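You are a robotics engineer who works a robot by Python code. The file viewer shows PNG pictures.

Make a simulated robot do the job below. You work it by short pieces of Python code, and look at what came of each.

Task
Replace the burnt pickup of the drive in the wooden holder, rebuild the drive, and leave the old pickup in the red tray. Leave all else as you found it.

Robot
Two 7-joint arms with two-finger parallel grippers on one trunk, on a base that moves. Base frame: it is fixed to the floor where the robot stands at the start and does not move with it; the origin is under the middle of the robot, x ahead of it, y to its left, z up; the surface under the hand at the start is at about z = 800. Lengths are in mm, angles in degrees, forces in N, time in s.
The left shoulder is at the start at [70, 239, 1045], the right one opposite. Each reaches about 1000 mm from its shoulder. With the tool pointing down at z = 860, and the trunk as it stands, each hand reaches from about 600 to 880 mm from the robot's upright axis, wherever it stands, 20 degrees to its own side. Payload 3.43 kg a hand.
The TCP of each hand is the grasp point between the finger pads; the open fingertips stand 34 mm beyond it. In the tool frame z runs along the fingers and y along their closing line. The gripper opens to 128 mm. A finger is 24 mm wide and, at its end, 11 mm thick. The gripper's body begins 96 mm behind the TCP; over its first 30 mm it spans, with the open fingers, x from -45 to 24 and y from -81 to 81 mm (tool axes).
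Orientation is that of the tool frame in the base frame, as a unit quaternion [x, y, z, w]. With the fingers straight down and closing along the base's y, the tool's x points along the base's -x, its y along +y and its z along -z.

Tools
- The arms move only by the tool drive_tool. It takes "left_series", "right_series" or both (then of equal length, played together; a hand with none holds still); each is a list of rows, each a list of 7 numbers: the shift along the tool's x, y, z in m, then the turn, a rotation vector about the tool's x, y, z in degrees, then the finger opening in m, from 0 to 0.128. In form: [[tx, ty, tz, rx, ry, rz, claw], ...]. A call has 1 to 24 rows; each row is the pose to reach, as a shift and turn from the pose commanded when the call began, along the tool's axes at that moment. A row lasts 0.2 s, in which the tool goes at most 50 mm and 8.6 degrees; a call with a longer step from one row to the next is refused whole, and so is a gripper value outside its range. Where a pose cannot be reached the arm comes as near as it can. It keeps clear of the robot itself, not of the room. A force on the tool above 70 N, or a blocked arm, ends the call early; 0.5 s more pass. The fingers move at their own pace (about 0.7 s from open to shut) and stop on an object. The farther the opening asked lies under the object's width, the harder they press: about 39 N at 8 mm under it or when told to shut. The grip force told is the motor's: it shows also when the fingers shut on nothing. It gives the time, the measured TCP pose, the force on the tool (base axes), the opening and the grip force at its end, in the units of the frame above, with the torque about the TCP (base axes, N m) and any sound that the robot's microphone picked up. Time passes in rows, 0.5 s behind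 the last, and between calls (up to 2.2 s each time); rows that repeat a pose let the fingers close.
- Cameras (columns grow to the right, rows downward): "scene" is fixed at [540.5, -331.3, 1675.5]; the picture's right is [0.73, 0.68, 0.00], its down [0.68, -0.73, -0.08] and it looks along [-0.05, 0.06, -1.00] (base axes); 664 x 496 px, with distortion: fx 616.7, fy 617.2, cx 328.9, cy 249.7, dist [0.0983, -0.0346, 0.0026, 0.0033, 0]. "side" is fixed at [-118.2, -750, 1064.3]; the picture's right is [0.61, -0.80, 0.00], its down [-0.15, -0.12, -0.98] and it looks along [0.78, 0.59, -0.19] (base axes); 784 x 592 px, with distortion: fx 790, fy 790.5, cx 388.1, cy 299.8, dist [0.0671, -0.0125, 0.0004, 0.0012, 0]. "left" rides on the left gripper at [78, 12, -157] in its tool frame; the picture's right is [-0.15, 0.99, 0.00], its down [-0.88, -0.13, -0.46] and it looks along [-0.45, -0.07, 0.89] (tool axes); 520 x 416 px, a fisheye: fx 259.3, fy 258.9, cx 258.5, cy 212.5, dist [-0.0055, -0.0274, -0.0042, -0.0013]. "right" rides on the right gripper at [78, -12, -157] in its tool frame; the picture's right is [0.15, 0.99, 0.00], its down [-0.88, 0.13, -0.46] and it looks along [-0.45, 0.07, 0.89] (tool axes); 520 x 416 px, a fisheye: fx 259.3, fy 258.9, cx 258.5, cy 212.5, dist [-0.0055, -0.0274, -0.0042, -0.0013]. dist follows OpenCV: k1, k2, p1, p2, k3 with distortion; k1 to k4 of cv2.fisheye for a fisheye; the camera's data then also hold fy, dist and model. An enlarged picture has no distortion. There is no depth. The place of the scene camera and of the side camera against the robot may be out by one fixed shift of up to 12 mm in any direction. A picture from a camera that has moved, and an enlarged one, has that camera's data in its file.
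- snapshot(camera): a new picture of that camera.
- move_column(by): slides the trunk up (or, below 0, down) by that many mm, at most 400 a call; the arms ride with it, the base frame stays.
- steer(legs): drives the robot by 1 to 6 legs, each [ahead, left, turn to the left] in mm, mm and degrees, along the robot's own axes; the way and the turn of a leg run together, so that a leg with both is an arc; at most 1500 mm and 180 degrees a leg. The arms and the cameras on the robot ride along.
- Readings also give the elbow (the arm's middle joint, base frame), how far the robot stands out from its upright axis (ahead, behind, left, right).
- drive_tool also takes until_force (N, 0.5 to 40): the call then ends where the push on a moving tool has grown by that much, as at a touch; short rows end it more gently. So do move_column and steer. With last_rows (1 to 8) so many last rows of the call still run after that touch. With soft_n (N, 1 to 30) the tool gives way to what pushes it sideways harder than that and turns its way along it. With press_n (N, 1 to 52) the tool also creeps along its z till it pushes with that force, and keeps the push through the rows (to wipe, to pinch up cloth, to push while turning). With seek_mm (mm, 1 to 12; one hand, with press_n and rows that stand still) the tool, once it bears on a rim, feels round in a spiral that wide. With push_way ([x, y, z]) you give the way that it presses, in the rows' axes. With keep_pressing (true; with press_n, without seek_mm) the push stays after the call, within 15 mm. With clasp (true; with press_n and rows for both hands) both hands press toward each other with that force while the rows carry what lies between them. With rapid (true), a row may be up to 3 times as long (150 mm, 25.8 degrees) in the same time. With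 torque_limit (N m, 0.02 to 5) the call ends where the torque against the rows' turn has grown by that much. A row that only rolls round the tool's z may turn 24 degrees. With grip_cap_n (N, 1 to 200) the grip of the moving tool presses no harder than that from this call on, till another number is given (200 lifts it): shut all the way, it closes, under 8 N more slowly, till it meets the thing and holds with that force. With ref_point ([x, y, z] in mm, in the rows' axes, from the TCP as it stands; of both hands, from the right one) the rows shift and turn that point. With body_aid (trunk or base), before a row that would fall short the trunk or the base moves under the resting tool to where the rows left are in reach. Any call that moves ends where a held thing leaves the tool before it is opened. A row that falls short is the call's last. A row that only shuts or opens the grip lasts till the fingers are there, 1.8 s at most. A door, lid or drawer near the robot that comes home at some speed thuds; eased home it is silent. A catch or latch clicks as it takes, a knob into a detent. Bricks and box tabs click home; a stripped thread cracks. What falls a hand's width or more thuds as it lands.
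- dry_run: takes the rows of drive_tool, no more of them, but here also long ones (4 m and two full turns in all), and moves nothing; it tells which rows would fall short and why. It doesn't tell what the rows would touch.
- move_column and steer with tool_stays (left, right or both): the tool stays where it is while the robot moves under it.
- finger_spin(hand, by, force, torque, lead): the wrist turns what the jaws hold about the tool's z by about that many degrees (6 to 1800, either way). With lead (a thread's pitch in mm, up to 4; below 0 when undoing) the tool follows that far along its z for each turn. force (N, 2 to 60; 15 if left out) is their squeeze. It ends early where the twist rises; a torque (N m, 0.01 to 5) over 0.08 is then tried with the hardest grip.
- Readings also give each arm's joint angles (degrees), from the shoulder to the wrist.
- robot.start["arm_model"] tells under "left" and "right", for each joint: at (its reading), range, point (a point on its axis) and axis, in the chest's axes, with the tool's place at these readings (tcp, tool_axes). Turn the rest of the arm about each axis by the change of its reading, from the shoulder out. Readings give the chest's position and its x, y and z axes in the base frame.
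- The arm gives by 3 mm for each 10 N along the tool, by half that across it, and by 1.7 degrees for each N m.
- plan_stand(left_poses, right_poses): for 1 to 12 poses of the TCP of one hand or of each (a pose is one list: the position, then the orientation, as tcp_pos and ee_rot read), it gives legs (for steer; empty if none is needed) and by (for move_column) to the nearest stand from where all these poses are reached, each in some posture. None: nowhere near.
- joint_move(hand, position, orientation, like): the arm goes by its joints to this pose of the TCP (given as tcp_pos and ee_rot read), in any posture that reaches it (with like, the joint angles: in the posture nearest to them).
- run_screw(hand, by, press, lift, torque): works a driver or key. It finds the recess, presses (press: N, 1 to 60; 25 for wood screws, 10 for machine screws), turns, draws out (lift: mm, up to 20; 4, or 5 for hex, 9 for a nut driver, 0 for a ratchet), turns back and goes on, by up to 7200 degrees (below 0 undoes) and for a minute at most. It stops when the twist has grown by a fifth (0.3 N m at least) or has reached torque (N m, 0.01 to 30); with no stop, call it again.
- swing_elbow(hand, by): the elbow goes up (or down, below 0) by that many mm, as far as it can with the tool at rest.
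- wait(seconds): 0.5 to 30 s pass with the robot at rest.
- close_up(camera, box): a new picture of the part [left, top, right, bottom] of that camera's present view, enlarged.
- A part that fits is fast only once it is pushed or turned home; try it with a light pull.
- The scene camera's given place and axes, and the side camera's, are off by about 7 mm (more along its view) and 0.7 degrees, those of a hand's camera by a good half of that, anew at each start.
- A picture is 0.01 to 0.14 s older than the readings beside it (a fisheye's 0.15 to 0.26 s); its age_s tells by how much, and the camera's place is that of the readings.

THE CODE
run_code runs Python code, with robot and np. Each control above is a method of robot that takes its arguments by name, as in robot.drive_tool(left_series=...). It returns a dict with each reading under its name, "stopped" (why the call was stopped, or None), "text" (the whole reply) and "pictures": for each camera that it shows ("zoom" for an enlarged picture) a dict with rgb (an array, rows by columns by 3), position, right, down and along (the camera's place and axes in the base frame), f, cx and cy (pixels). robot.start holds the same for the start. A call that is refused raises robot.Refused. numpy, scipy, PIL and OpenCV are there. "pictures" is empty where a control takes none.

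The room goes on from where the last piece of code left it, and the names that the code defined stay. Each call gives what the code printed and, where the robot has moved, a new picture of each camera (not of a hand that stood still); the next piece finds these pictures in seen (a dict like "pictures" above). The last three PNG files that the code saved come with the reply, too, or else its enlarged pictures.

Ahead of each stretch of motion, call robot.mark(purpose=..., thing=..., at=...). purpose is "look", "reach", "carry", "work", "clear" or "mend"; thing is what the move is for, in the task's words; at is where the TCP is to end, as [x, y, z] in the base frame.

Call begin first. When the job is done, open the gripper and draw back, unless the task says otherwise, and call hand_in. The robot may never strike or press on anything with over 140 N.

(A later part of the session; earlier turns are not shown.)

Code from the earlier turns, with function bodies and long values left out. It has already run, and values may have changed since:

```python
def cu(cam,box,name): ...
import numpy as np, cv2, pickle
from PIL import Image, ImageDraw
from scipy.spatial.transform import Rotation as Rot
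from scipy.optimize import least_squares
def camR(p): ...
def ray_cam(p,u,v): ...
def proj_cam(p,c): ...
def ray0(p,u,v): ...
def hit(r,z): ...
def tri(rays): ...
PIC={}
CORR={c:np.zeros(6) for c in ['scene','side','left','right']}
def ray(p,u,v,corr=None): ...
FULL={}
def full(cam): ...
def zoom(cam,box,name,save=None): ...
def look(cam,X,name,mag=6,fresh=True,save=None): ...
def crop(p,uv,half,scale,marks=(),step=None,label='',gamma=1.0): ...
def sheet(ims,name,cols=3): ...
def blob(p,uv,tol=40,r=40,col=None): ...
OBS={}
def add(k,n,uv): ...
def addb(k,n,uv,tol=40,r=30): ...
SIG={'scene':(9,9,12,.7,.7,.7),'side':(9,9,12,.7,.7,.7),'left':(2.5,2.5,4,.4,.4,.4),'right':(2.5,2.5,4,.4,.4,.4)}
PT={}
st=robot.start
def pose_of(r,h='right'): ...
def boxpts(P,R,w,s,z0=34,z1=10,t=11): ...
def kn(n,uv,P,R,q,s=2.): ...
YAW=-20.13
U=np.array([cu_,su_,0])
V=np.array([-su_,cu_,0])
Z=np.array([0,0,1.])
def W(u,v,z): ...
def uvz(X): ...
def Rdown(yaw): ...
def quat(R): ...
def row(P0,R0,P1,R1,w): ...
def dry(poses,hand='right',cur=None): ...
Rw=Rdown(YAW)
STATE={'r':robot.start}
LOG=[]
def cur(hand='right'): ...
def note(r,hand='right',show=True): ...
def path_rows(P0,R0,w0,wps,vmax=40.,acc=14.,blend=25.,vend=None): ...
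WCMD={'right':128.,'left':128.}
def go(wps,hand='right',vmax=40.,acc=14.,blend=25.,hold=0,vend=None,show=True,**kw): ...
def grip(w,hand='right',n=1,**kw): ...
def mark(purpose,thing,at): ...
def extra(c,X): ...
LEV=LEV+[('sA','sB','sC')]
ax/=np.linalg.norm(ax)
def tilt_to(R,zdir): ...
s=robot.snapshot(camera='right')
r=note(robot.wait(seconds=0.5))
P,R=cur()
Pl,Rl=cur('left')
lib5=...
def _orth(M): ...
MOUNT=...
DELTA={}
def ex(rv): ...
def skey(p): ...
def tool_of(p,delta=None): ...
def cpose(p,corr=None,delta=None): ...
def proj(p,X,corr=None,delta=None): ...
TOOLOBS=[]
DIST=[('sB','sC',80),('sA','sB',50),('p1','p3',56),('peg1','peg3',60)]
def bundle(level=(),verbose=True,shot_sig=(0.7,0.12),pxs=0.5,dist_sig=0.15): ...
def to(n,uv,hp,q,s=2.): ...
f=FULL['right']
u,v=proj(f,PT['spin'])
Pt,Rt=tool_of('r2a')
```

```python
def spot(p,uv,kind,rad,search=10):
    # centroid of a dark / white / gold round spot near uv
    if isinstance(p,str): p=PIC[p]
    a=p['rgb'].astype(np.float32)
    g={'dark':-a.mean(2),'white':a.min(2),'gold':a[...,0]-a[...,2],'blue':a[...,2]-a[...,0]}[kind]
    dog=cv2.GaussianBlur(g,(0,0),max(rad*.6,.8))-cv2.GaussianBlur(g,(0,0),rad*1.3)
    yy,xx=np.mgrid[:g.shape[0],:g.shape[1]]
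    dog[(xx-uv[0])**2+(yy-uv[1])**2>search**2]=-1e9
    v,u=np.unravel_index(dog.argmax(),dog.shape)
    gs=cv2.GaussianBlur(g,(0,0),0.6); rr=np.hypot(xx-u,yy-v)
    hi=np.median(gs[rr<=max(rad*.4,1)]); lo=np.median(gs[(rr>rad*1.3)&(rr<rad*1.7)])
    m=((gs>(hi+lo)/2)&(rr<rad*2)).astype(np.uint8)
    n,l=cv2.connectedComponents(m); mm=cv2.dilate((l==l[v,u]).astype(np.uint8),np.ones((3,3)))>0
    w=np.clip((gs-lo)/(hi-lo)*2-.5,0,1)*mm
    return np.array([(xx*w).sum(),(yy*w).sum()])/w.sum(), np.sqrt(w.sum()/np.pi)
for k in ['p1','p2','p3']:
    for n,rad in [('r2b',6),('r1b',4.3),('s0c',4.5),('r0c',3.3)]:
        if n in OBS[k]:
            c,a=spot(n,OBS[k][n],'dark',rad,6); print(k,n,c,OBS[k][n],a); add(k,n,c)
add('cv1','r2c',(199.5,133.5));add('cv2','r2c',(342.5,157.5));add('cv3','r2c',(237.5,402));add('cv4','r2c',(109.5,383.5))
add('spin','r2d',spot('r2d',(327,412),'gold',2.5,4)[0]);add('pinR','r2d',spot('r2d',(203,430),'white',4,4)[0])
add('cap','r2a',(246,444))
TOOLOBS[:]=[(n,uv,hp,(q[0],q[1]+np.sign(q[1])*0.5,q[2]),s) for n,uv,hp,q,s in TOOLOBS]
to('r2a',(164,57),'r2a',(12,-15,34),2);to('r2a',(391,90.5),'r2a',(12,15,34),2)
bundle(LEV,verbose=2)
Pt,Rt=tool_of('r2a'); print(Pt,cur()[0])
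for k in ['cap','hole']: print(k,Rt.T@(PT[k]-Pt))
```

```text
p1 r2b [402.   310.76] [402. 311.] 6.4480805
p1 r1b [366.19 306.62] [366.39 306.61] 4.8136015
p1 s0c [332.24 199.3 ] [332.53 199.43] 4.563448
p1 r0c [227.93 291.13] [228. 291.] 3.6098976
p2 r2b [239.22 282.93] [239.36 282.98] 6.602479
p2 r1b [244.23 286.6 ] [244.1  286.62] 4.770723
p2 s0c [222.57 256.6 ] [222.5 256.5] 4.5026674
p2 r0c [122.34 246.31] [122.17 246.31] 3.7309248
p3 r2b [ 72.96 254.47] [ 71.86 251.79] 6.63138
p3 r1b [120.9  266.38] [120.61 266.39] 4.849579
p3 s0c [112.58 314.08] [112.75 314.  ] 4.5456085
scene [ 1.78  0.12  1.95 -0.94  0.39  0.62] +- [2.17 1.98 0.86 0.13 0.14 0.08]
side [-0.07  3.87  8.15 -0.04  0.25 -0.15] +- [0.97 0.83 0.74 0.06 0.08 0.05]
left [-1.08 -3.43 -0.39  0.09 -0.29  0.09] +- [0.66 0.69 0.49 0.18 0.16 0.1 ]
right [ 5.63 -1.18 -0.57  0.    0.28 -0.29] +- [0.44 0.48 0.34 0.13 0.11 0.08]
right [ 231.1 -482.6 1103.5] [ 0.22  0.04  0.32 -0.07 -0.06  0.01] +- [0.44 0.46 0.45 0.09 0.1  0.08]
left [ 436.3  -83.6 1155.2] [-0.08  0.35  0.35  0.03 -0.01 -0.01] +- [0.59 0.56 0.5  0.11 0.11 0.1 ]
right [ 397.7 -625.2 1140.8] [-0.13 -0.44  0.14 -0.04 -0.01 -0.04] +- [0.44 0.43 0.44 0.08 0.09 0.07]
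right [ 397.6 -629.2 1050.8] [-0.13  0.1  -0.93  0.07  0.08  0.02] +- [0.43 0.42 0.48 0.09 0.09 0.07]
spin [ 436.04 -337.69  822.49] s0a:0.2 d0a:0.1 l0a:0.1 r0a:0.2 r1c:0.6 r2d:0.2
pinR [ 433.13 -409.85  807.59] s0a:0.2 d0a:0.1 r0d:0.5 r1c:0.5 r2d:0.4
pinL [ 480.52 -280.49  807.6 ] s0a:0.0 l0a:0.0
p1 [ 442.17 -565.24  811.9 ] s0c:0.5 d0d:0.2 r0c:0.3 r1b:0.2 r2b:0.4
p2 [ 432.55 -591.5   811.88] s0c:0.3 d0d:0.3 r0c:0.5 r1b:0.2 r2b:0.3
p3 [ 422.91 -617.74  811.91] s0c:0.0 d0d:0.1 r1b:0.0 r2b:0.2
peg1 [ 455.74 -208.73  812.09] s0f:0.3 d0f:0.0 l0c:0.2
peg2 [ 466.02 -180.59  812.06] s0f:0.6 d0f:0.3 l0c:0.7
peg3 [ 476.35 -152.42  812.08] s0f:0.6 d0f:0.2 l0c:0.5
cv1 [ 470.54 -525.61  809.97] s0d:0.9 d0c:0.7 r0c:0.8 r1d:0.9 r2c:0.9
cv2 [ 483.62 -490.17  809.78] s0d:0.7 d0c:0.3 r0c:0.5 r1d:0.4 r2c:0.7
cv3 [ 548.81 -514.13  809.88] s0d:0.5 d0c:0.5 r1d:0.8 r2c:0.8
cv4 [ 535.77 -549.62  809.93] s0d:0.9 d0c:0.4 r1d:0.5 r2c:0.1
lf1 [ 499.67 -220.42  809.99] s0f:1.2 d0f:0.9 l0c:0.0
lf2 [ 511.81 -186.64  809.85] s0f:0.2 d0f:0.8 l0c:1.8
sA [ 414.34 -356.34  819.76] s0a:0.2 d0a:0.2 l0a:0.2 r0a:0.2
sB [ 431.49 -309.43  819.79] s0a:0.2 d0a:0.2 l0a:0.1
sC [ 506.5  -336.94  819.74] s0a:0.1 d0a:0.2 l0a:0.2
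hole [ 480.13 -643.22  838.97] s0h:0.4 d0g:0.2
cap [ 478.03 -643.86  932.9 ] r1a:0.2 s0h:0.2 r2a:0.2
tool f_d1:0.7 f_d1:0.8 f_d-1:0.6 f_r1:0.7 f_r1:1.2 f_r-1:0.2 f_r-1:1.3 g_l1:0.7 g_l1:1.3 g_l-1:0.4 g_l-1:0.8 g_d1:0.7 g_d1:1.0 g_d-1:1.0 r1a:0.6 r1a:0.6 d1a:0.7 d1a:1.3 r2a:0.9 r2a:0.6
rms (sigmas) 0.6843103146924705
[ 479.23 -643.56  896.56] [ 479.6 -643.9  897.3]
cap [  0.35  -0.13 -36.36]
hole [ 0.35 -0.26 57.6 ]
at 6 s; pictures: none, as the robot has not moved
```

```python
r=robot.drive_tool(right_series=[[0.00035,-0.0002,0,0,0,0,0.024],[0.00035,-0.0002,0,0,0,0,0.0],[0.00035,-0.0002,0,0,0,0,0.0]]); WCMD['right']=0; note(r)
full('right'); look('right',PT['cap']+ax*40,'r3a',fresh=False)
GRIP_DRV=tool_of('r3a'); GRIP_DRV_READ=cur()
print(GRIP_DRV[0])
P,R=cur()
mark('carry','screwdriver',PT['sA']+[0,0,103])
r=go([(P-ax*55,R,0)],vmax=20,acc=8)
```

```text
t6.8 P [ 479.8 -644.3  897.3] uvz [ 146.36 -273.25  897.3 ] rot(u,v,z) [ 1.01 -1.1   0.21] w 15.2 gf 39.4 F [0.1, -0.3, -0.2] T [0.0, -0.05, 0.0] | stop: None ["right joints allow a turn about the tool's z of: [360.0, -20.0]"]
[ 479.02 -643.26  896.47]
t8.5 P [ 479.  -643.3  951.7] uvz [ 145.26 -272.59  951.7 ] rot(u,v,z) [ 1.01 -1.1   0.21] w 15.2 gf 38.8 F [-0.1, 0.1, -0.5] T [-0.01, 0.01, 0.03] | stop: None ["right joints allow a turn about the tool's z of: [360.0, -10.0]"]
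at 9 s; pictures: scene, right, side, 098_zoom.png
```

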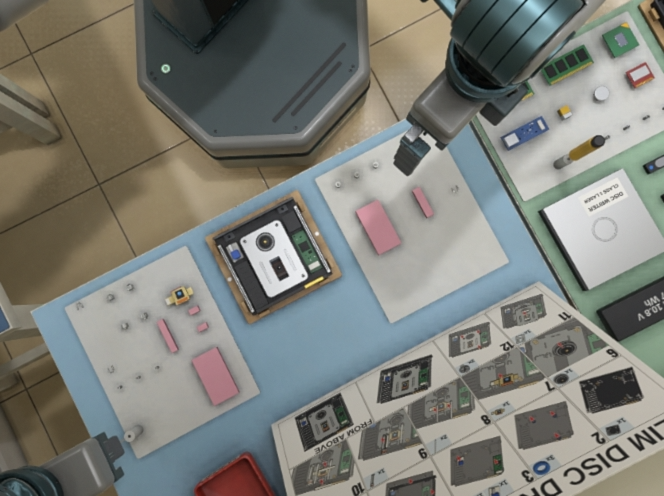

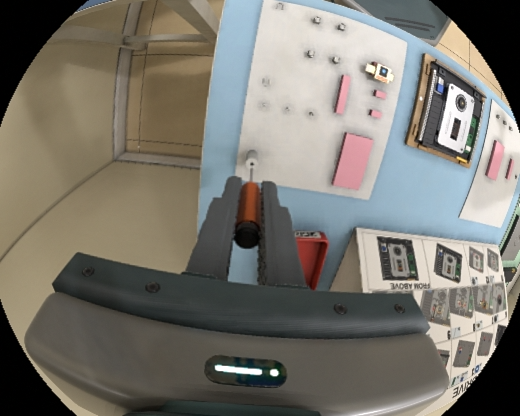

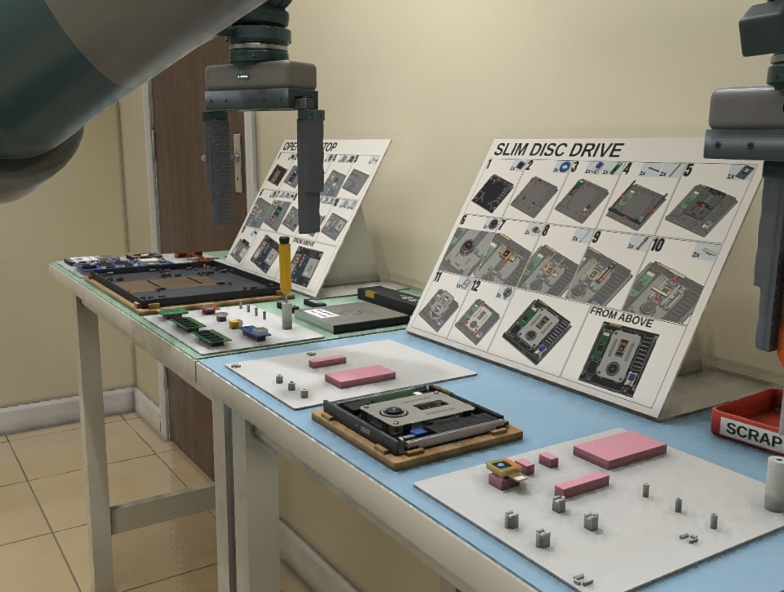

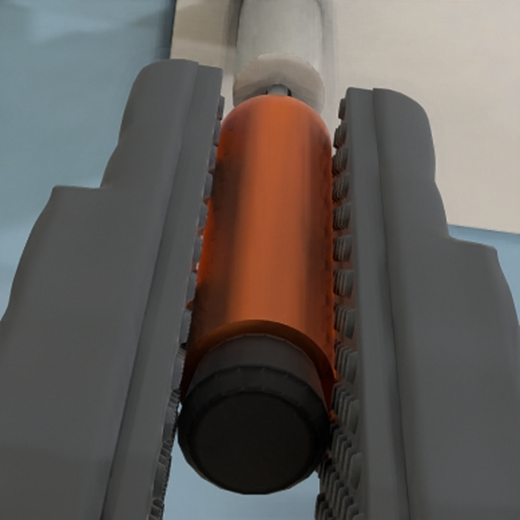

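```python
P,R=cur()
full('right'); look('right',P+R@[0,0,90],'r4a',fresh=False); Pt,Rt=tool_of('r4a'); print(Pt)
look('side',Pt+Rt@[0,0,90],'d4a'); look('scene',Pt+Rt@[0,0,90],'s4a')
axl=[Pt+Rt@[0,0,60],Pt+Rt@[0,0,100]]; tk=[Pt+Rt@[0,0,z] for z in (85,90,95)]
sheet([crop(n,proj(n,Pt+Rt@[0,0,88]),80,3.5,marks=list(proj(n,tk))) for n in ['r4a','d4a','s4a']],'a')
```

```text
[ 479.33 -643.42  951.29]
at 9 s; pictures: a.png
```

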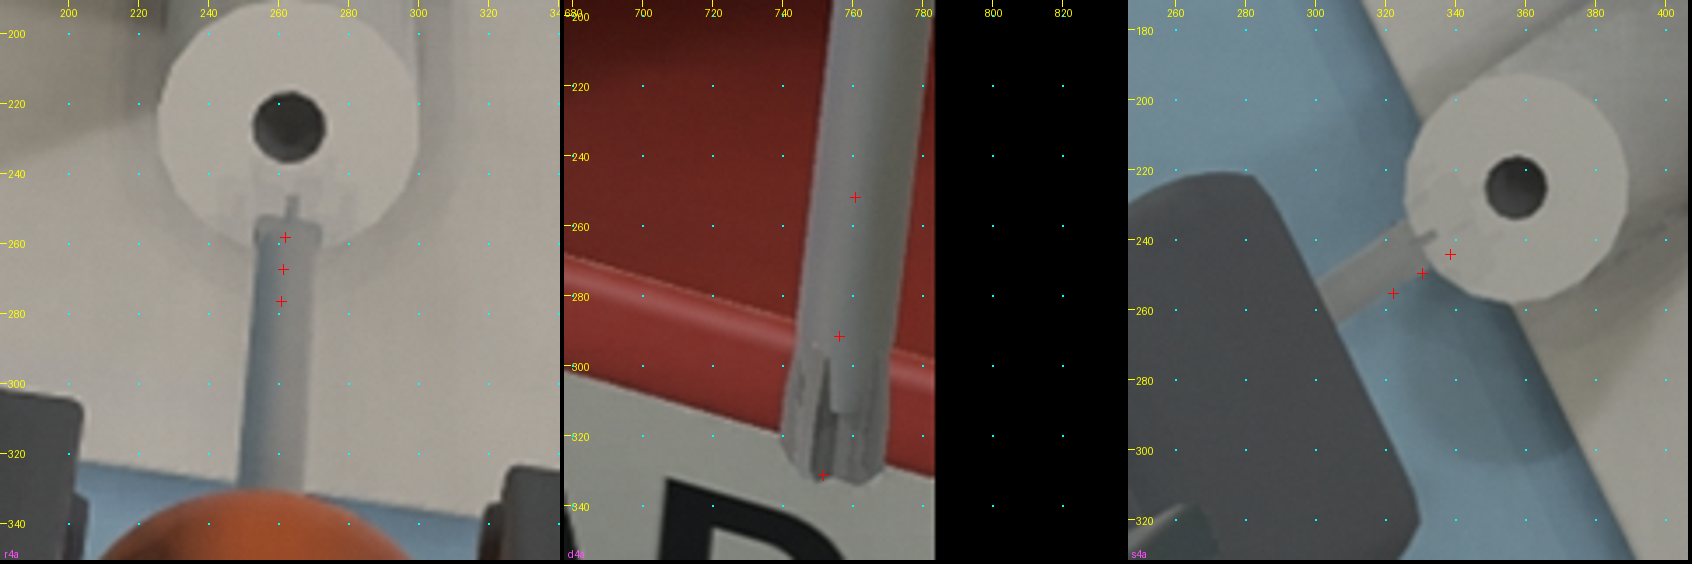

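```python
ORG=np.array([*PT['spin'][:2],0.])
TIP=np.array([0.5,0,95.])
def truepose():
    f=full('right'); return tool_of(f)
def got(wps,**kw):
    # waypoints for the camera-derived pose of the right hand
    hand='right'
    P0,R0=kw.pop('frm',None) or truepose()
    a={k:kw.pop(k) for k in ('vmax','acc','blend','vend') if k in kw}; hold=kw.pop('hold',0); show=kw.pop('show',True)
    rows=path_rows(P0,R0,WCMD[hand],wps,**a); rows+=[rows[-1]]*hold
    r=robot.drive_tool(right_series=rows,**kw); WCMD[hand]=rows[-1][6]*1000
    note(r,hand,show)
    P,R=truepose(); e=np.degrees(Rot.from_matrix(R@(wps[-1][1] if wps[-1][1] is not None else R0).T).as_rotvec()); d=P-wps[-1][0]
    print('  cam pose',uvz(P),'err uvz',np.array([d@U,d@V,d[2]]),'rot err',np.array([e@U,e@V,e[2]]),'rows',len(rows))
    return r
tg=np.array([*PT['sA'][:2],827.])-Rw@TIP
r=got([(tg+[0,0,25],Rw,0),(tg,Rw,0)],blend=40)
print(r['right_joint angles'])
```

```text
t11.2 P [ 413.2 -355.8  922.6] uvz [-15.21 -24.87 922.6 ] rot(u,v,z) [ 0.04 -0.23 -0.38] w 15.2 gf 39.1 F [-0.2, -0.8, -0.4] T [0.02, -0.04, 0.02] | stop: None ["right joints allow a turn about the tool's z of: [290.0, -70.0]"]
  cam pose [-13.55 -24.12 921.19] err uvz [-0.1   0.87 -0.81] rot err [-0.08 -0.15 -0.31] rows 11
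[-16.6, 132.4, 14.7, 132.8, -62.2, 59.2, -112.5]
at 11 s; pictures: scene, right, side
```

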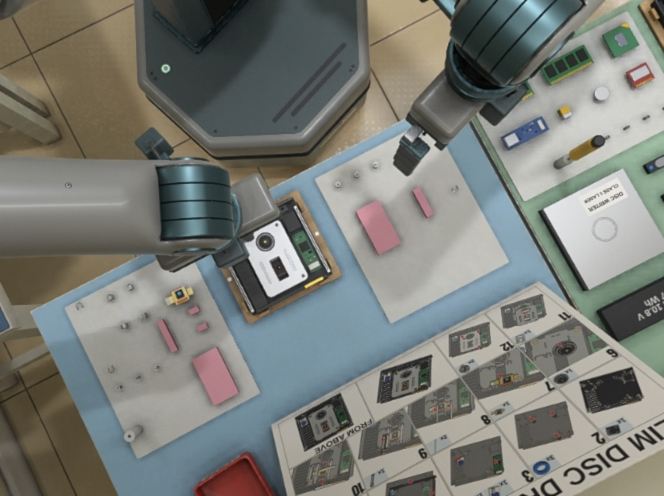

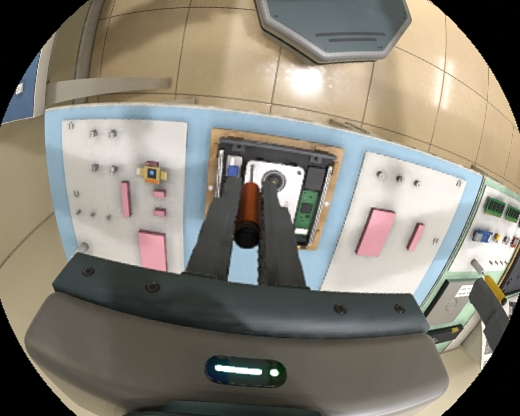

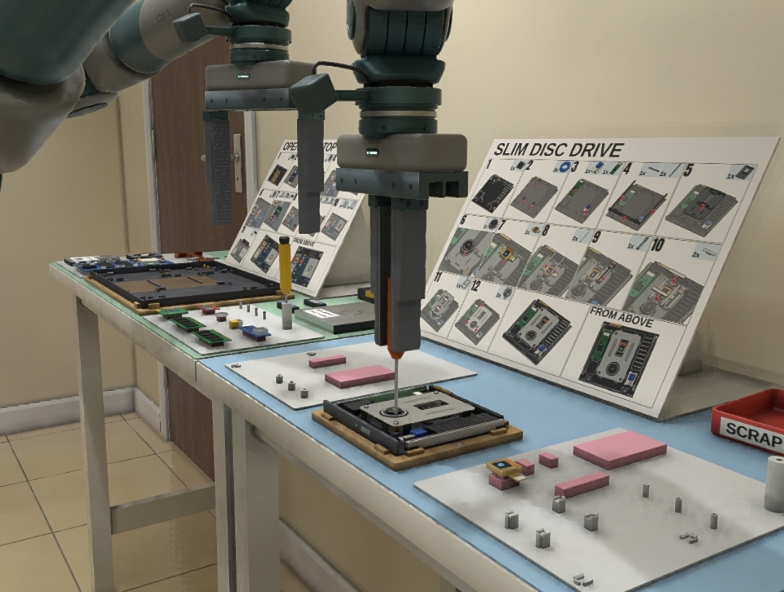

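```python
def views(X,tag,cams=('right','side','left'),half=70,scale=3.5,pts=(),lines=(),name='a',gamma=1.,cols=3):
    ims=[]
    for c in cams:
        n=tag+c[:2]
        if c=='left':
            f=full(c); u,v=proj(f,X); zoom(c,[u-12,v-12,u+12,v+12],n)
        else: look(c,X,n)
        ims.append(crop(n,proj(n,X),half,scale,marks=[proj(n,p) for p in pts]+[proj(n,np.array(l)) for l in lines],gamma=gamma))
    sheet(ims,name,cols)
Pt,Rt=truepose(); tip=Pt+Rt@TIP
views(PT['sA']+[0,0,3],'t5',pts=[tip,PT['sA']])
print(PIC['t5le']['f'])
```

```text
1939.9
at 11 s; pictures: a.png
```

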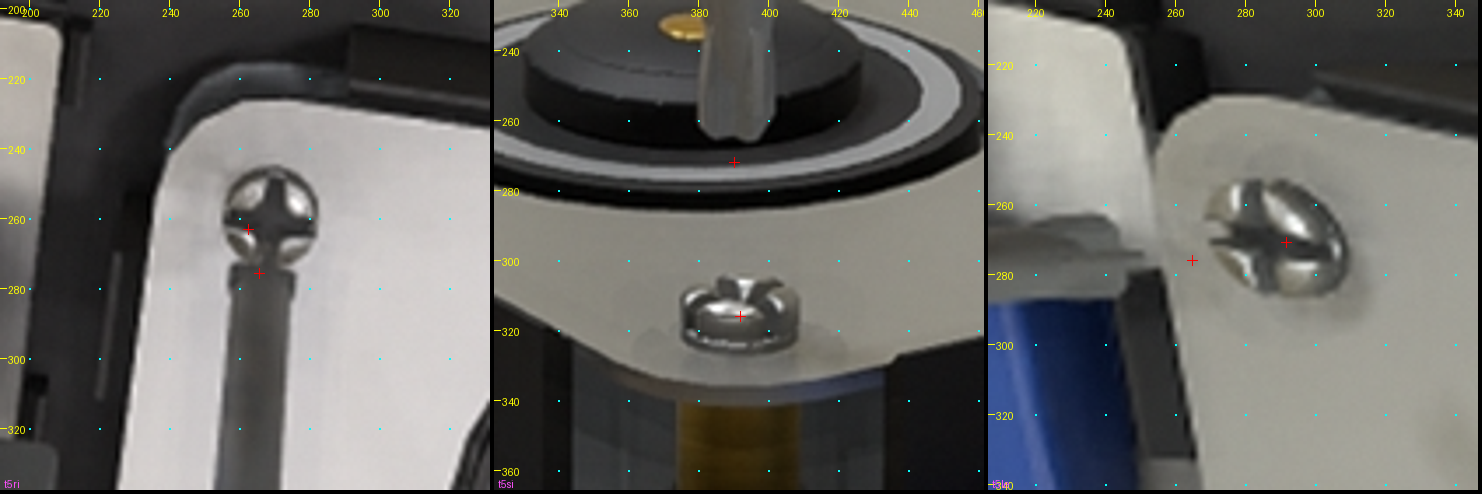

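```python
mark('work','near right screw of the cover',PT['sA']+[0,0,95])
r=note(robot.run_screw(hand='right',by=-720,press=10,lift=4))
print(r['text'])
Pt,Rt=truepose(); tip=Pt+Rt@TIP
views(PT['sA']+[0,0,3],'t6',pts=[tip,PT['sA']])
```

```text
t77.5 P [ 417.9 -351.6  919.7] uvz [-12.25 -19.31 919.7 ] rot(u,v,z) [-0.48  0.03 30.91] w 15.2 gf 38.4 F [-0.1, -0.5, -0.5] T [-0.01, 0.03, 0.0] | stop: None ['turned: -71.0']
clock: 77.5
left_tcp_pos: [514.8, -94.7, 997.3]
left_ee_rot: [0.0, 1.0, 0.001, -0.002]
left_ft_force: [0.0, -0.3, 0.7]
left_torque: [0.03, 0.0, 0.0]
left_grip_width: 128.0
left_grip_force: 0.2
left_joint angles: [102.6, 3.4, -75.7, 91.7, -76.6, 104.3, -88.4]
left_elbow: [484.8, 234.7, 1145.4]
right_tcp_pos: [417.9, -351.6, 919.7]
right_ee_rot: [-0.094, 0.996, -0.004, -0.001]
right_ft_force: [-0.1, -0.5, -0.5]
right_torque: [-0.01, 0.03, 0.0]
right_grip_width: 15.2
right_grip_force: 38.4
right_joint angles: [-30.1, 118.8, 37.5, 132.6, -69.3, 76.8, -134.3]
right_elbow: [204.8, -603.8, 1223.8]
trunk travel left (down, up): [-524.0, 416.0]
robot x, y, heading: [-3.1, 3.3, 0.0]
stands out: [582.0, 299.0, 307.0, 692.0]
chest position: [3.7, -1.9, 1043.6]
chest axes: [[1.0, -0.0001, -0.0037], [0.0001, 1.0, 0.0017], [0.0037, -0.0017, 1.0]]
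turned: -71.0
at 77 s; pictures: scene, right, side, a.png
```

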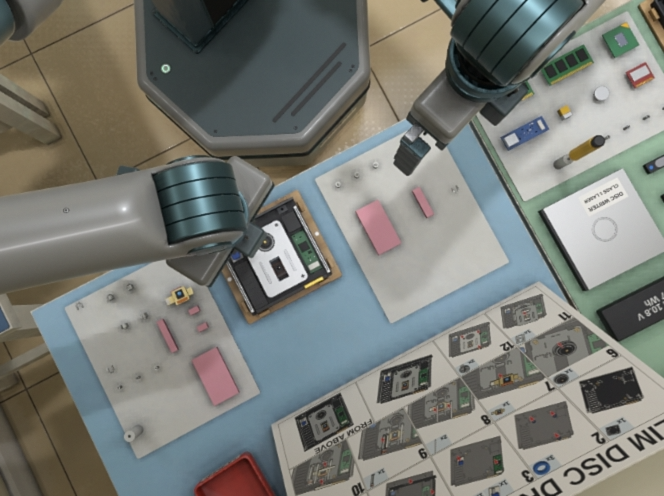

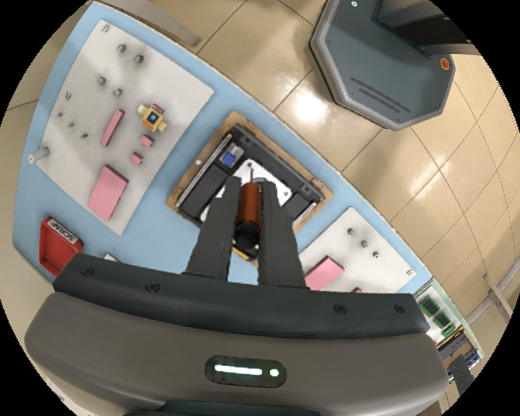

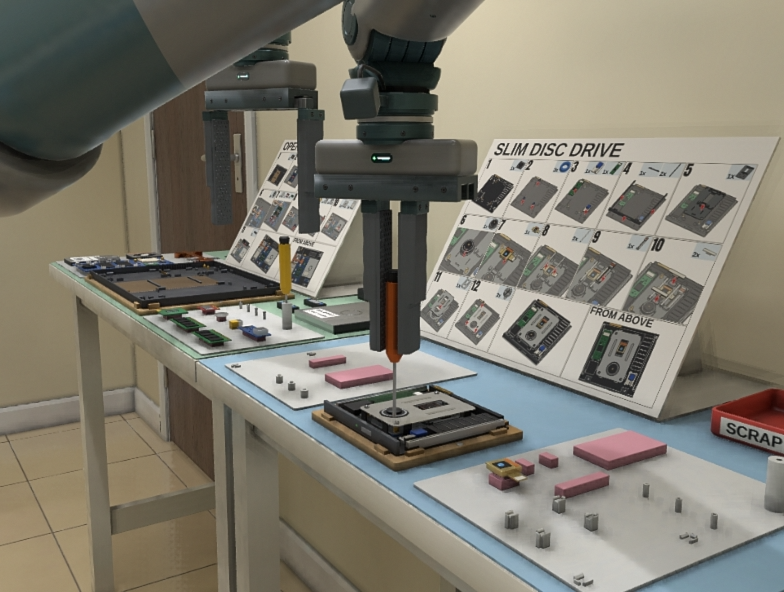

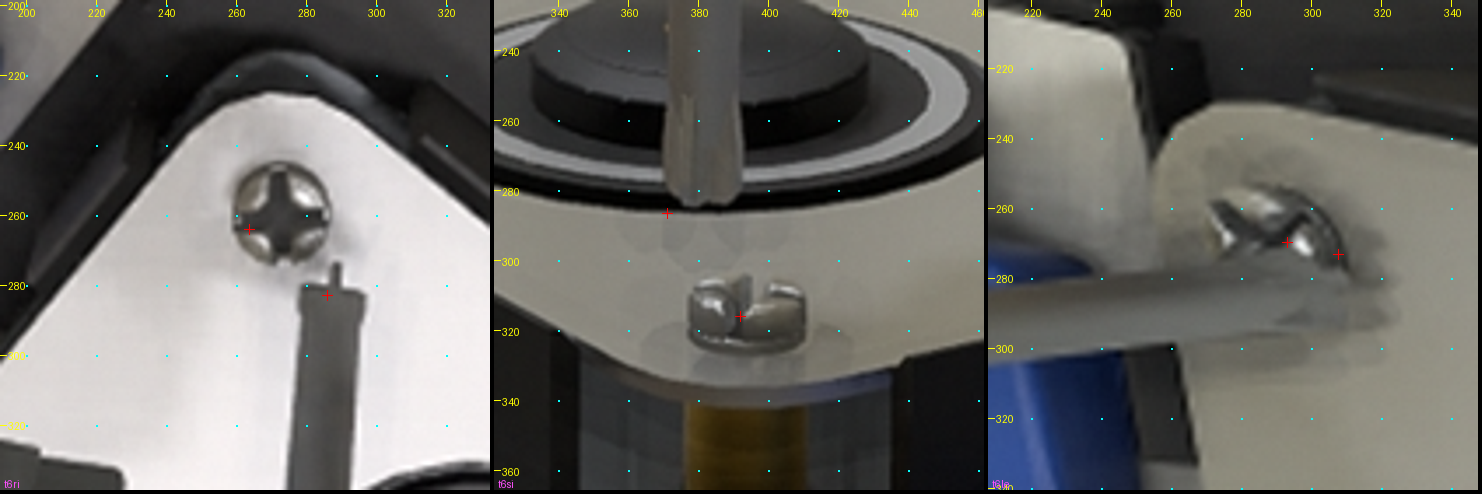

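```python
lib6=r'''
def spot(p,uv,kind,rad,search=10):
    if isinstance(p,str): p=PIC[p]
    M=int(search+rad*4+6); H_,W_=p['rgb'].shape[:2]
    x0=max(int(uv[0])-M,0);y0=max(int(uv[1])-M,0)
    a=p['rgb'][y0:int(uv[1])+M,x0:int(uv[0])+M].astype(np.float32)
    g={'dark':-a.mean(2),'white':a.min(2),'gold':a[...,0]-a[...,2],'blue':a[...,2]-a[...,0]}[kind]
    dog=cv2.GaussianBlur(g,(0,0),max(rad*.6,.8))-cv2.GaussianBlur(g,(0,0),rad*1.3)
    yy,xx=np.mgrid[:g.shape[0],:g.shape[1]]
    dog[(xx+x0-uv[0])**2+(yy+y0-uv[1])**2>search**2]=-1e9
    v,u=np.unravel_index(dog.argmax(),dog.shape)
    gs=cv2.GaussianBlur(g,(0,0),0.6); rr=np.hypot(xx-u,yy-v)
    hi=np.median(gs[rr<=max(rad*.4,1)]); lo=np.median(gs[(rr>rad*1.3)&(rr<rad*1.7)])
    m=((gs>(hi+lo)/2)&(rr<rad*2)).astype(np.uint8)
    n,l=cv2.connectedComponents(m); mm=cv2.dilate((l==l[v,u]).astype(np.uint8),np.ones((3,3)))>0
    w=np.clip((gs-lo)/(hi-lo+1e-6)*2-.5,0,1)*mm
    if w.sum()<1 or hi-lo<12: return np.array(uv,float),0.
    return np.array([(xx*w).sum(),(yy*w).sum()])/w.sum()+[x0,y0], float(np.sqrt(w.sum()/np.pi))
def hidden(X,Pt,Rt,w,margin=2.5):
    m=MOUNT['right'][0]+MOUNT['right'][1]@CORR['right'][:3]; q=Rt.T@(X-Pt)
    s=m+(q-m)*np.linspace(0,1,400)[:,None]; x,y,z=s.T; ay=np.abs(y)
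    th=np.where(z>-2,12,np.where(z>-60,22,26))
    fing=(np.abs(x)<12+margin+(z<-2)*3)&(z<34+margin)&(z>-100)&(ay>w/2-margin)&(ay<w/2+th+margin)
    body=(x<26+margin)&(z<-94+margin)&(z>-160)&(ay<95)
    return bool((fing|body).any())
LM={'pinR':('white',2.7),'pinL':('white',2.7),'p1':('dark',1.05),'p2':('dark',1.05),'p3':('dark',1.05),'spin':('gold',1.4),'hole':('dark',2.0)}
LMSIG={'spin':0.3}
NLOC=[0]
def zoom_at(cam,X,name,size=60):
    f=FULL[cam]; H_,W_=f['rgb'].shape[:2]; u,v=proj(f,X); h=size/2
    return zoom(cam,[max(u-h,0),max(v-h,0),min(u+h,W_),min(v+h,H_)],name)
def scale_at(p,X):
    J=np.array([proj(p,X+d)-proj(p,X) for d in np.eye(3)[:2]]); return np.sqrt(abs(np.linalg.det(J)))
def locate(skip=(),show=True,keep=False,more=(),prior=(1.0,0.15)):
    f=full('right'); key=skey(f); DELTA.pop(key,None); Pt,Rt=tool_of(f); w=STATE['r']['right_grip_width']
    got_=[]; NLOC[0]+=1
    for k,(kind,rad) in LM.items():
        if k in skip: continue
        X=PT[k]; o,Rc=cpose(f); c=Rc.T@(X-o)
        if c[2]/np.linalg.norm(c)<0.62: continue
        u,v=proj(f,X)
        if not(15<u<505 and 15<v<400) or hidden(X,Pt,Rt,w,1.5+rad): continue
        n='L%d%s'%(NLOC[0],k); p=zoom_at('right',X,n,40); s=scale_at(p,X); uv=proj(p,X)
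        if not(30<uv[0]<490 and 30<uv[1]<490): continue
        c,a=spot(p,uv,kind,rad*s,2.6*s)
        if 0.75<a/(rad*s)<1.3: got_.append((k,n,c,s,X))
        elif show>1: print('rejected',k,a/s)
    def res(d):
        dl={key:d}
        return np.concatenate([(proj(n,X,None,dl)-c)/s/LMSIG.get(k,0.12) for k,n,c,s,X in got_]+[m(*tool_of(f,dl)) for m in more]+[d/np.array([prior[0]]*3+[prior[1]]*3)])
    sol=least_squares(res,np.zeros(6),loss='soft_l1',f_scale=2.); DELTA[key]=sol.x
    Pt,Rt=tool_of(f)
    if keep:
        for k,n,c,s,X in got_: add(k,n,c)
    else:
        pass
    if show:
        e=np.degrees(Rot.from_matrix(Rt@Rdown(YAW).T).as_rotvec()); zt=Rt[:,2]
        print('  located',uvz(Pt),'lean(u,v)',np.degrees([zt@U,zt@V]),'yaw %.2f'%yaw_of(Rt),'delta',sol.x,' '.join('%s:%.2f'%(k,np.linalg.norm(proj(n,X)-c)/s) for k,n,c,s,X in got_))
    if not keep:
        for k,n,c,s,X in got_: PIC.pop(n,None)
    return Pt,Rt
def yaw_of(R): y=R[:,1]; return np.degrees(np.arctan2(-y@U,y@V))
def Ry(a): return Rdown(YAW+a)
def tiny(): Image.new('RGB',(8,8)).save('t.png')
'''
open('lib6.py','w').write(lib6); exec(lib6)
Pt,Rt=locate(show=2,keep=True); tip=Pt+Rt@TIP; print(uvz(tip),uvz(PT['sA']))
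views(PT['sA']+[0,0,3],'t6',pts=[tip,PT['sA']],half=50)
```

```text
located [-12.45 -20.07 917.62] lean(u,v) [ 0.05 -0.58] yaw 30.97 delta [-1.   -1.72  0.31  0.01 -0.03 -0.03] pinR:0.05 p1:0.02 p2:0.04 p3:0.04
[-12.79 -21.28 822.62] [-13.95 -24.98 819.76]
at 77 s; pictures: a.png
```

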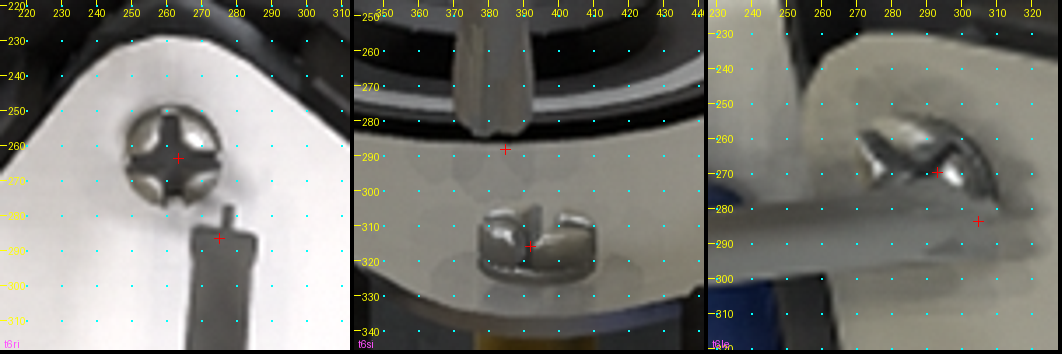

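```python
lib7=r'''
def ortho_arr(p,c,z,half,s):
    if isinstance(p,str): p=PIC[p]
    hu,hv=(half,half) if np.isscalar(half) else half
    nu,nv=int(2*hu*s),int(2*hv*s)
    uu=c[0]+hu-(np.arange(nu)+.5)/s; vv=c[1]+hv-(np.arange(nv)+.5)/s
    X=ORG+uu[:,None,None]*U+vv[None,:,None]*V+z*Z
    q=proj(p,X.reshape(-1,3)).reshape(nu,nv,2).astype(np.float32)
    return cv2.remap(p['rgb'],q[...,0],q[...,1],cv2.INTER_CUBIC),hu,hv
def ortho(p,c,z,half,s,step=5,gamma=1.,marks=(),label=''):
    a,hu,hv=ortho_arr(p,c,z,half,s)
    if gamma!=1: a=(255*(a/255.)**gamma).astype(np.uint8)
    im=Image.fromarray(a); d=ImageDraw.Draw(im)
    xy=lambda u,v:((c[1]+hv-v)*s-.5,(c[0]+hu-u)*s-.5)
    us=np.arange(np.ceil((c[0]-hu)/step)*step,c[0]+hu,step); vs=np.arange(np.ceil((c[1]-hv)/step)*step,c[1]+hv,step)
    for u in us:
        y=xy(u,0)[1]; d.line([0,y,6,y],fill=(255,255,0)); d.text((8,y-5),'%g'%u,fill=(255,255,0))
        for v in vs:
            x=xy(u,v)[0]; d.point([(x,y),(x+1,y),(x,y+1),(x+1,y+1)],fill=(0,255,255))
    for v in vs:
        x=xy(0,v)[0]; d.line([x,0,x,6],fill=(255,255,0)); d.text((x-8,7),'%g'%v,fill=(255,255,0))
    for m in marks:
        m=np.array(m,float)
        if m.ndim==1:
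            x,y=xy(*m[:2]); d.line([x-5,y,x+5,y],fill=(255,0,0)); d.line([x,y-5,x,y+5],fill=(255,0,0))
        else: d.line([xy(*q[:2]) for q in m],fill=(0,255,0))
    d.text((4,im.height-12),(label or (p if isinstance(p,str) else ''))+' z=%g'%z,fill=(255,80,255))
    return im
'''
open('lib7.py','w').write(lib7); exec(lib7)
sA=uvz(PT['sA'])
sheet([ortho('t6ri',sA,820.6,5,36,1),ortho('t6le',sA,820.6,5,36,1),ortho('s0a',sA,820.6,5,36,1),ortho('t5ri',sA,820.6,5,36,1)],'a',4)
X,e=tri([ray('t6si',381.5,283),ray('t6ri',276.3,286.5),ray('t6le',308,285.5)]); print(Rt.T@(X-Pt),e)
for k in (1,):
    P0,R0=cur()
    print(robot.dry_run(right_series=[[0,0,0,0,0,a,0] for a in range(20,281,20)])['text'])
```

```text
[ 0.36  0.45 94.57] [0.275095944822412, 0.39731004480261894, 0.3223742943208949]
every row is in reach
at 77 s; pictures: scene, side, a.png
```

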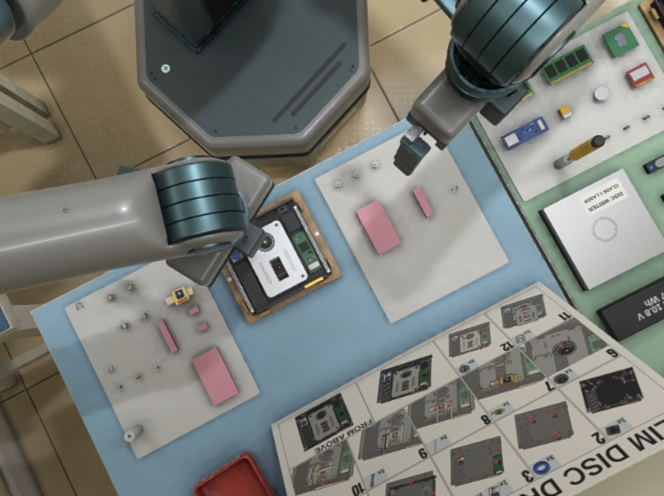

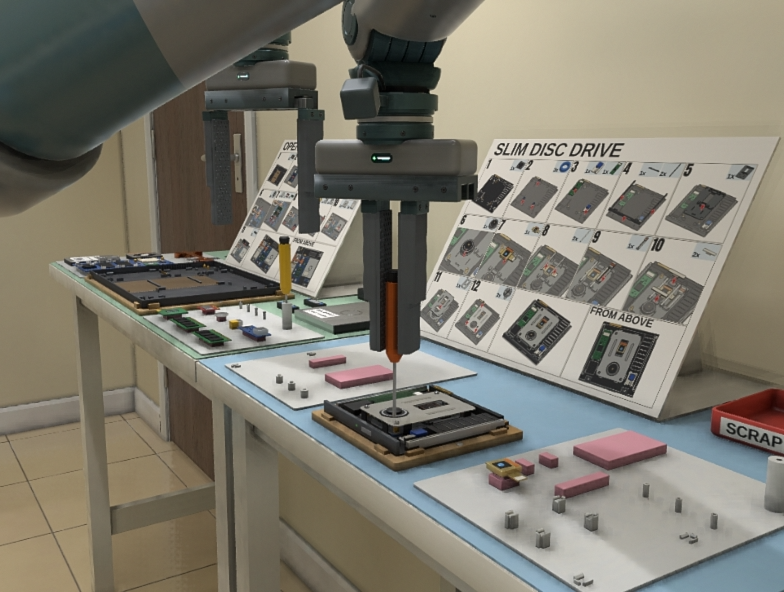

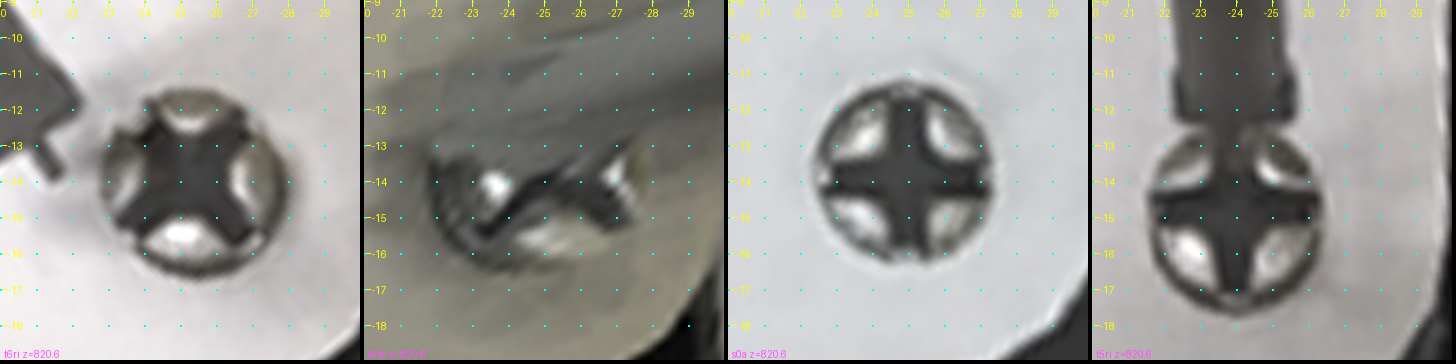

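```python
lib8=r'''
def unwrap_rv(R,prev):
    v=np.degrees(Rot.from_matrix(R).as_rotvec()); n=np.linalg.norm(v)
    if n<1e-6: return v
    c=[v,v*(n-360)/n]
    return min(c,key=lambda x:np.linalg.norm(x-prev))
def rows_from(P0,R0,poses,w):
    rows=[];prev=np.zeros(3)
    for p,R in poses:
        prev=unwrap_rv(R0.T@R,prev); rows.append([float(x) for x in np.r_[R0.T@(p-P0)/1000,prev,w/1000]])
    return rows
def rolls(a,b,step=23.5,ease=True):
    d=b-a; L=abs(d)
    for n in range(1,30):
        k=np.arange(1,n+1); v=np.minimum(np.minimum(12*k,12*(n-k+1)),step) if ease else np.full(n,step)
        if v.sum()>=L: break
    return a+np.cumsum(v)/v.sum()*d
def wind(P0,R0,yaw0,yaw1,tip,pre=()):
    # shift so that the tip ends at 'tip', upright, then roll from yaw0 to yaw1
    Pe=tip-Ry(yaw1)@TIP; sg=np.sign(yaw1-yaw0); y1=yaw0+sg*min(6,abs(yaw1-yaw0))
    poses=list(pre)+[(Pe,Ry(y1))]+[(Pe,Ry(y)) for y in rolls(y1,yaw1)]
    return rows_from(P0,R0,poses,WCMD['right'])
'''
open('lib8.py','w').write(lib8); exec(lib8)
TIP=np.array([0.4,0.35,94.6])
SC={'sA':W(-13.9,-25.25,820.9)}
mark('mend','near right screw of the cover',SC['sA']+[0,0,97])
rows=wind(Pt,Rt,31,-229,SC['sA']+[0,0,3.5]); print(np.array(rows))
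r=note(robot.drive_tool(right_series=rows)); print(r['right_joint angles'],r['right_elbow'])
Pt,Rt=locate(show=2,keep=True); tip=Pt+Rt@TIP; print(uvz(tip))
views(PT['sA']+[0,0,3],'t7',pts=[tip,PT['sA']],half=50)
```

```text
[[  0.    -0.    -0.    -0.54  -0.22   5.97   0.  ]
 [  0.    -0.    -0.    -0.56  -0.17  17.73   0.  ]
 [  0.    -0.    -0.    -0.59  -0.05  40.78   0.  ]
 [  0.    -0.    -0.    -0.61   0.07  63.83   0.  ]
 [  0.    -0.    -0.    -0.61   0.2   86.87   0.  ]
 [  0.    -0.    -0.    -0.59   0.33 109.92   0.  ]
 [  0.    -0.    -0.    -0.56   0.48 132.96   0.  ]
 [  0.    -0.    -0.    -0.49   0.64 156.01   0.  ]
 [  0.    -0.    -0.    -0.4    0.82 179.06   0.  ]
 [  0.    -0.    -0.    -0.26   1.01 202.1    0.  ]
 [  0.    -0.    -0.    -0.06   1.23 225.15   0.  ]
 [  0.    -0.    -0.     0.23   1.5  248.19   0.  ]
 [  0.    -0.    -0.     0.43   1.67 259.96   0.  ]]
t80.6 P [ 415.1 -354.6  918.9] uvz [-13.84 -23.09 918.9 ] rot(u,v,z) [ -0.12  -0.17 131.22] w 15.2 gf 38.9 F [-0.4, -0.3, 0.1] T [-0.04, 0.0, 0.04] | stop: None ["right joints allow a turn about the tool's z of: [70.0, -300.0]"]
[-14.9, 138.4, 8.7, 132.8, -58.2, 52.4, 111.3] [184.4, -520.0, 1346.4]
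  located [-12.99 -24.36 919.87] lean(u,v) [0.3  0.04] yaw 131.61 delta [ 1.99 -1.71 -0.18  0.09  0.04 -0.49] pinR:0.09 pinL:0.06
[-12.49 -24.83 825.28]
at 81 s; pictures: scene, right, side, a.png
```

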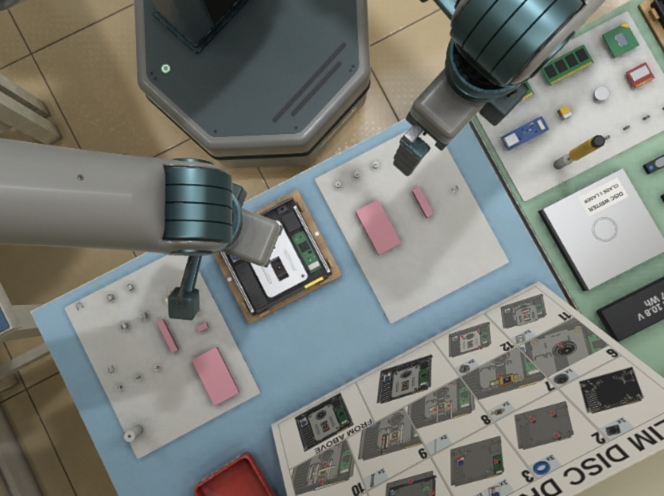

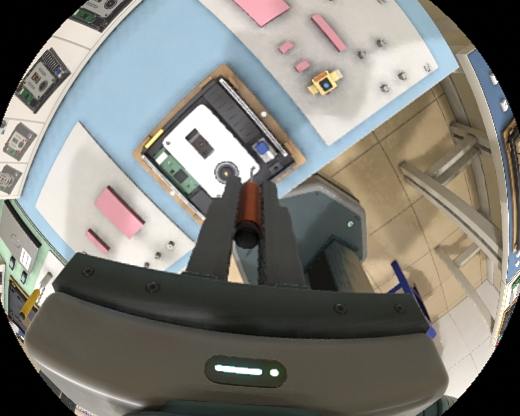

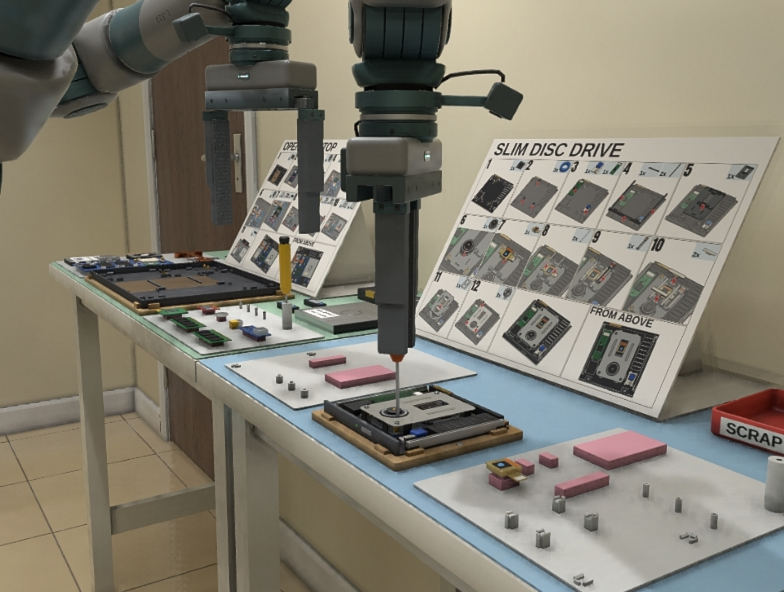

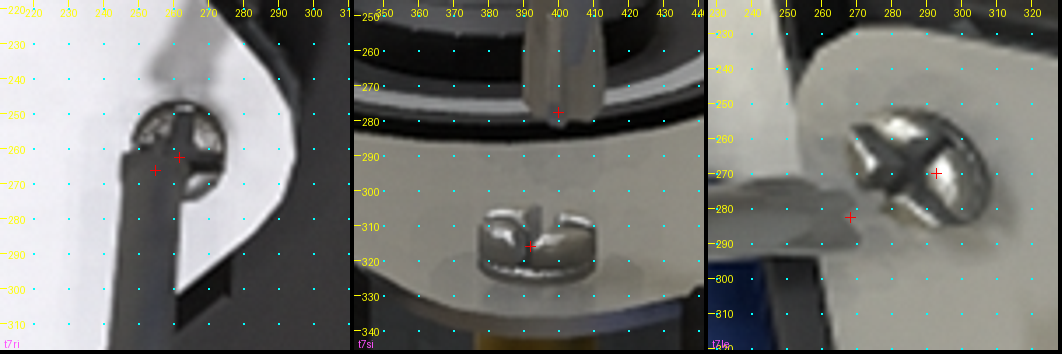

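```python
def step(Pt,Rt,P1,R1,n=1,w=None,**kw):
    w=WCMD['right'] if w is None else w
    rv=Rot.from_matrix(Rt.T@R1).as_rotvec()
    poses=[(Pt+(P1-Pt)*t,Rt@Rot.from_rotvec(rv*t).as_matrix()) for t in np.arange(1,n+1)/n]
    r=robot.drive_tool(right_series=rows_from(Pt,Rt,poses,w),**kw); WCMD['right']=w
    return note(r)
R1=Ry(131)
r=step(Pt,Rt,SC['sA']+[0,0,1.5]-R1@TIP,R1); print(r['right_joint angles'])
Pt,Rt=locate(show=2); tip=Pt+Rt@TIP; print(uvz(tip))
views(PT['sA']+[0,0,3],'t8',pts=[tip,PT['sA']],half=50)
```

```text
t81.4 P [ 412.1 -354.1  916.1] uvz [-16.83 -23.65 916.1 ] rot(u,v,z) [  0.03  -0.14 130.24] w 15.2 gf 39.0 F [-0.8, 0.0, -0.1] T [0.0, 0.03, 0.0] | stop: None ["right joints allow a turn about the tool's z of: [60.0, -300.0]"]
[-15.5, 137.1, 9.7, 133.0, -59.4, 53.4, 113.5]
  located [-14.1  -24.63 917.37] lean(u,v) [ 0.14 -0.01] yaw 130.46 delta [ 0.23 -2.58 -1.9   0.13 -0.   -0.09] pinR:0.06 pinL:0.03 spin:0.30
[-13.87 -25.17 822.77]
at 81 s; pictures: scene, right, side, a.png
```

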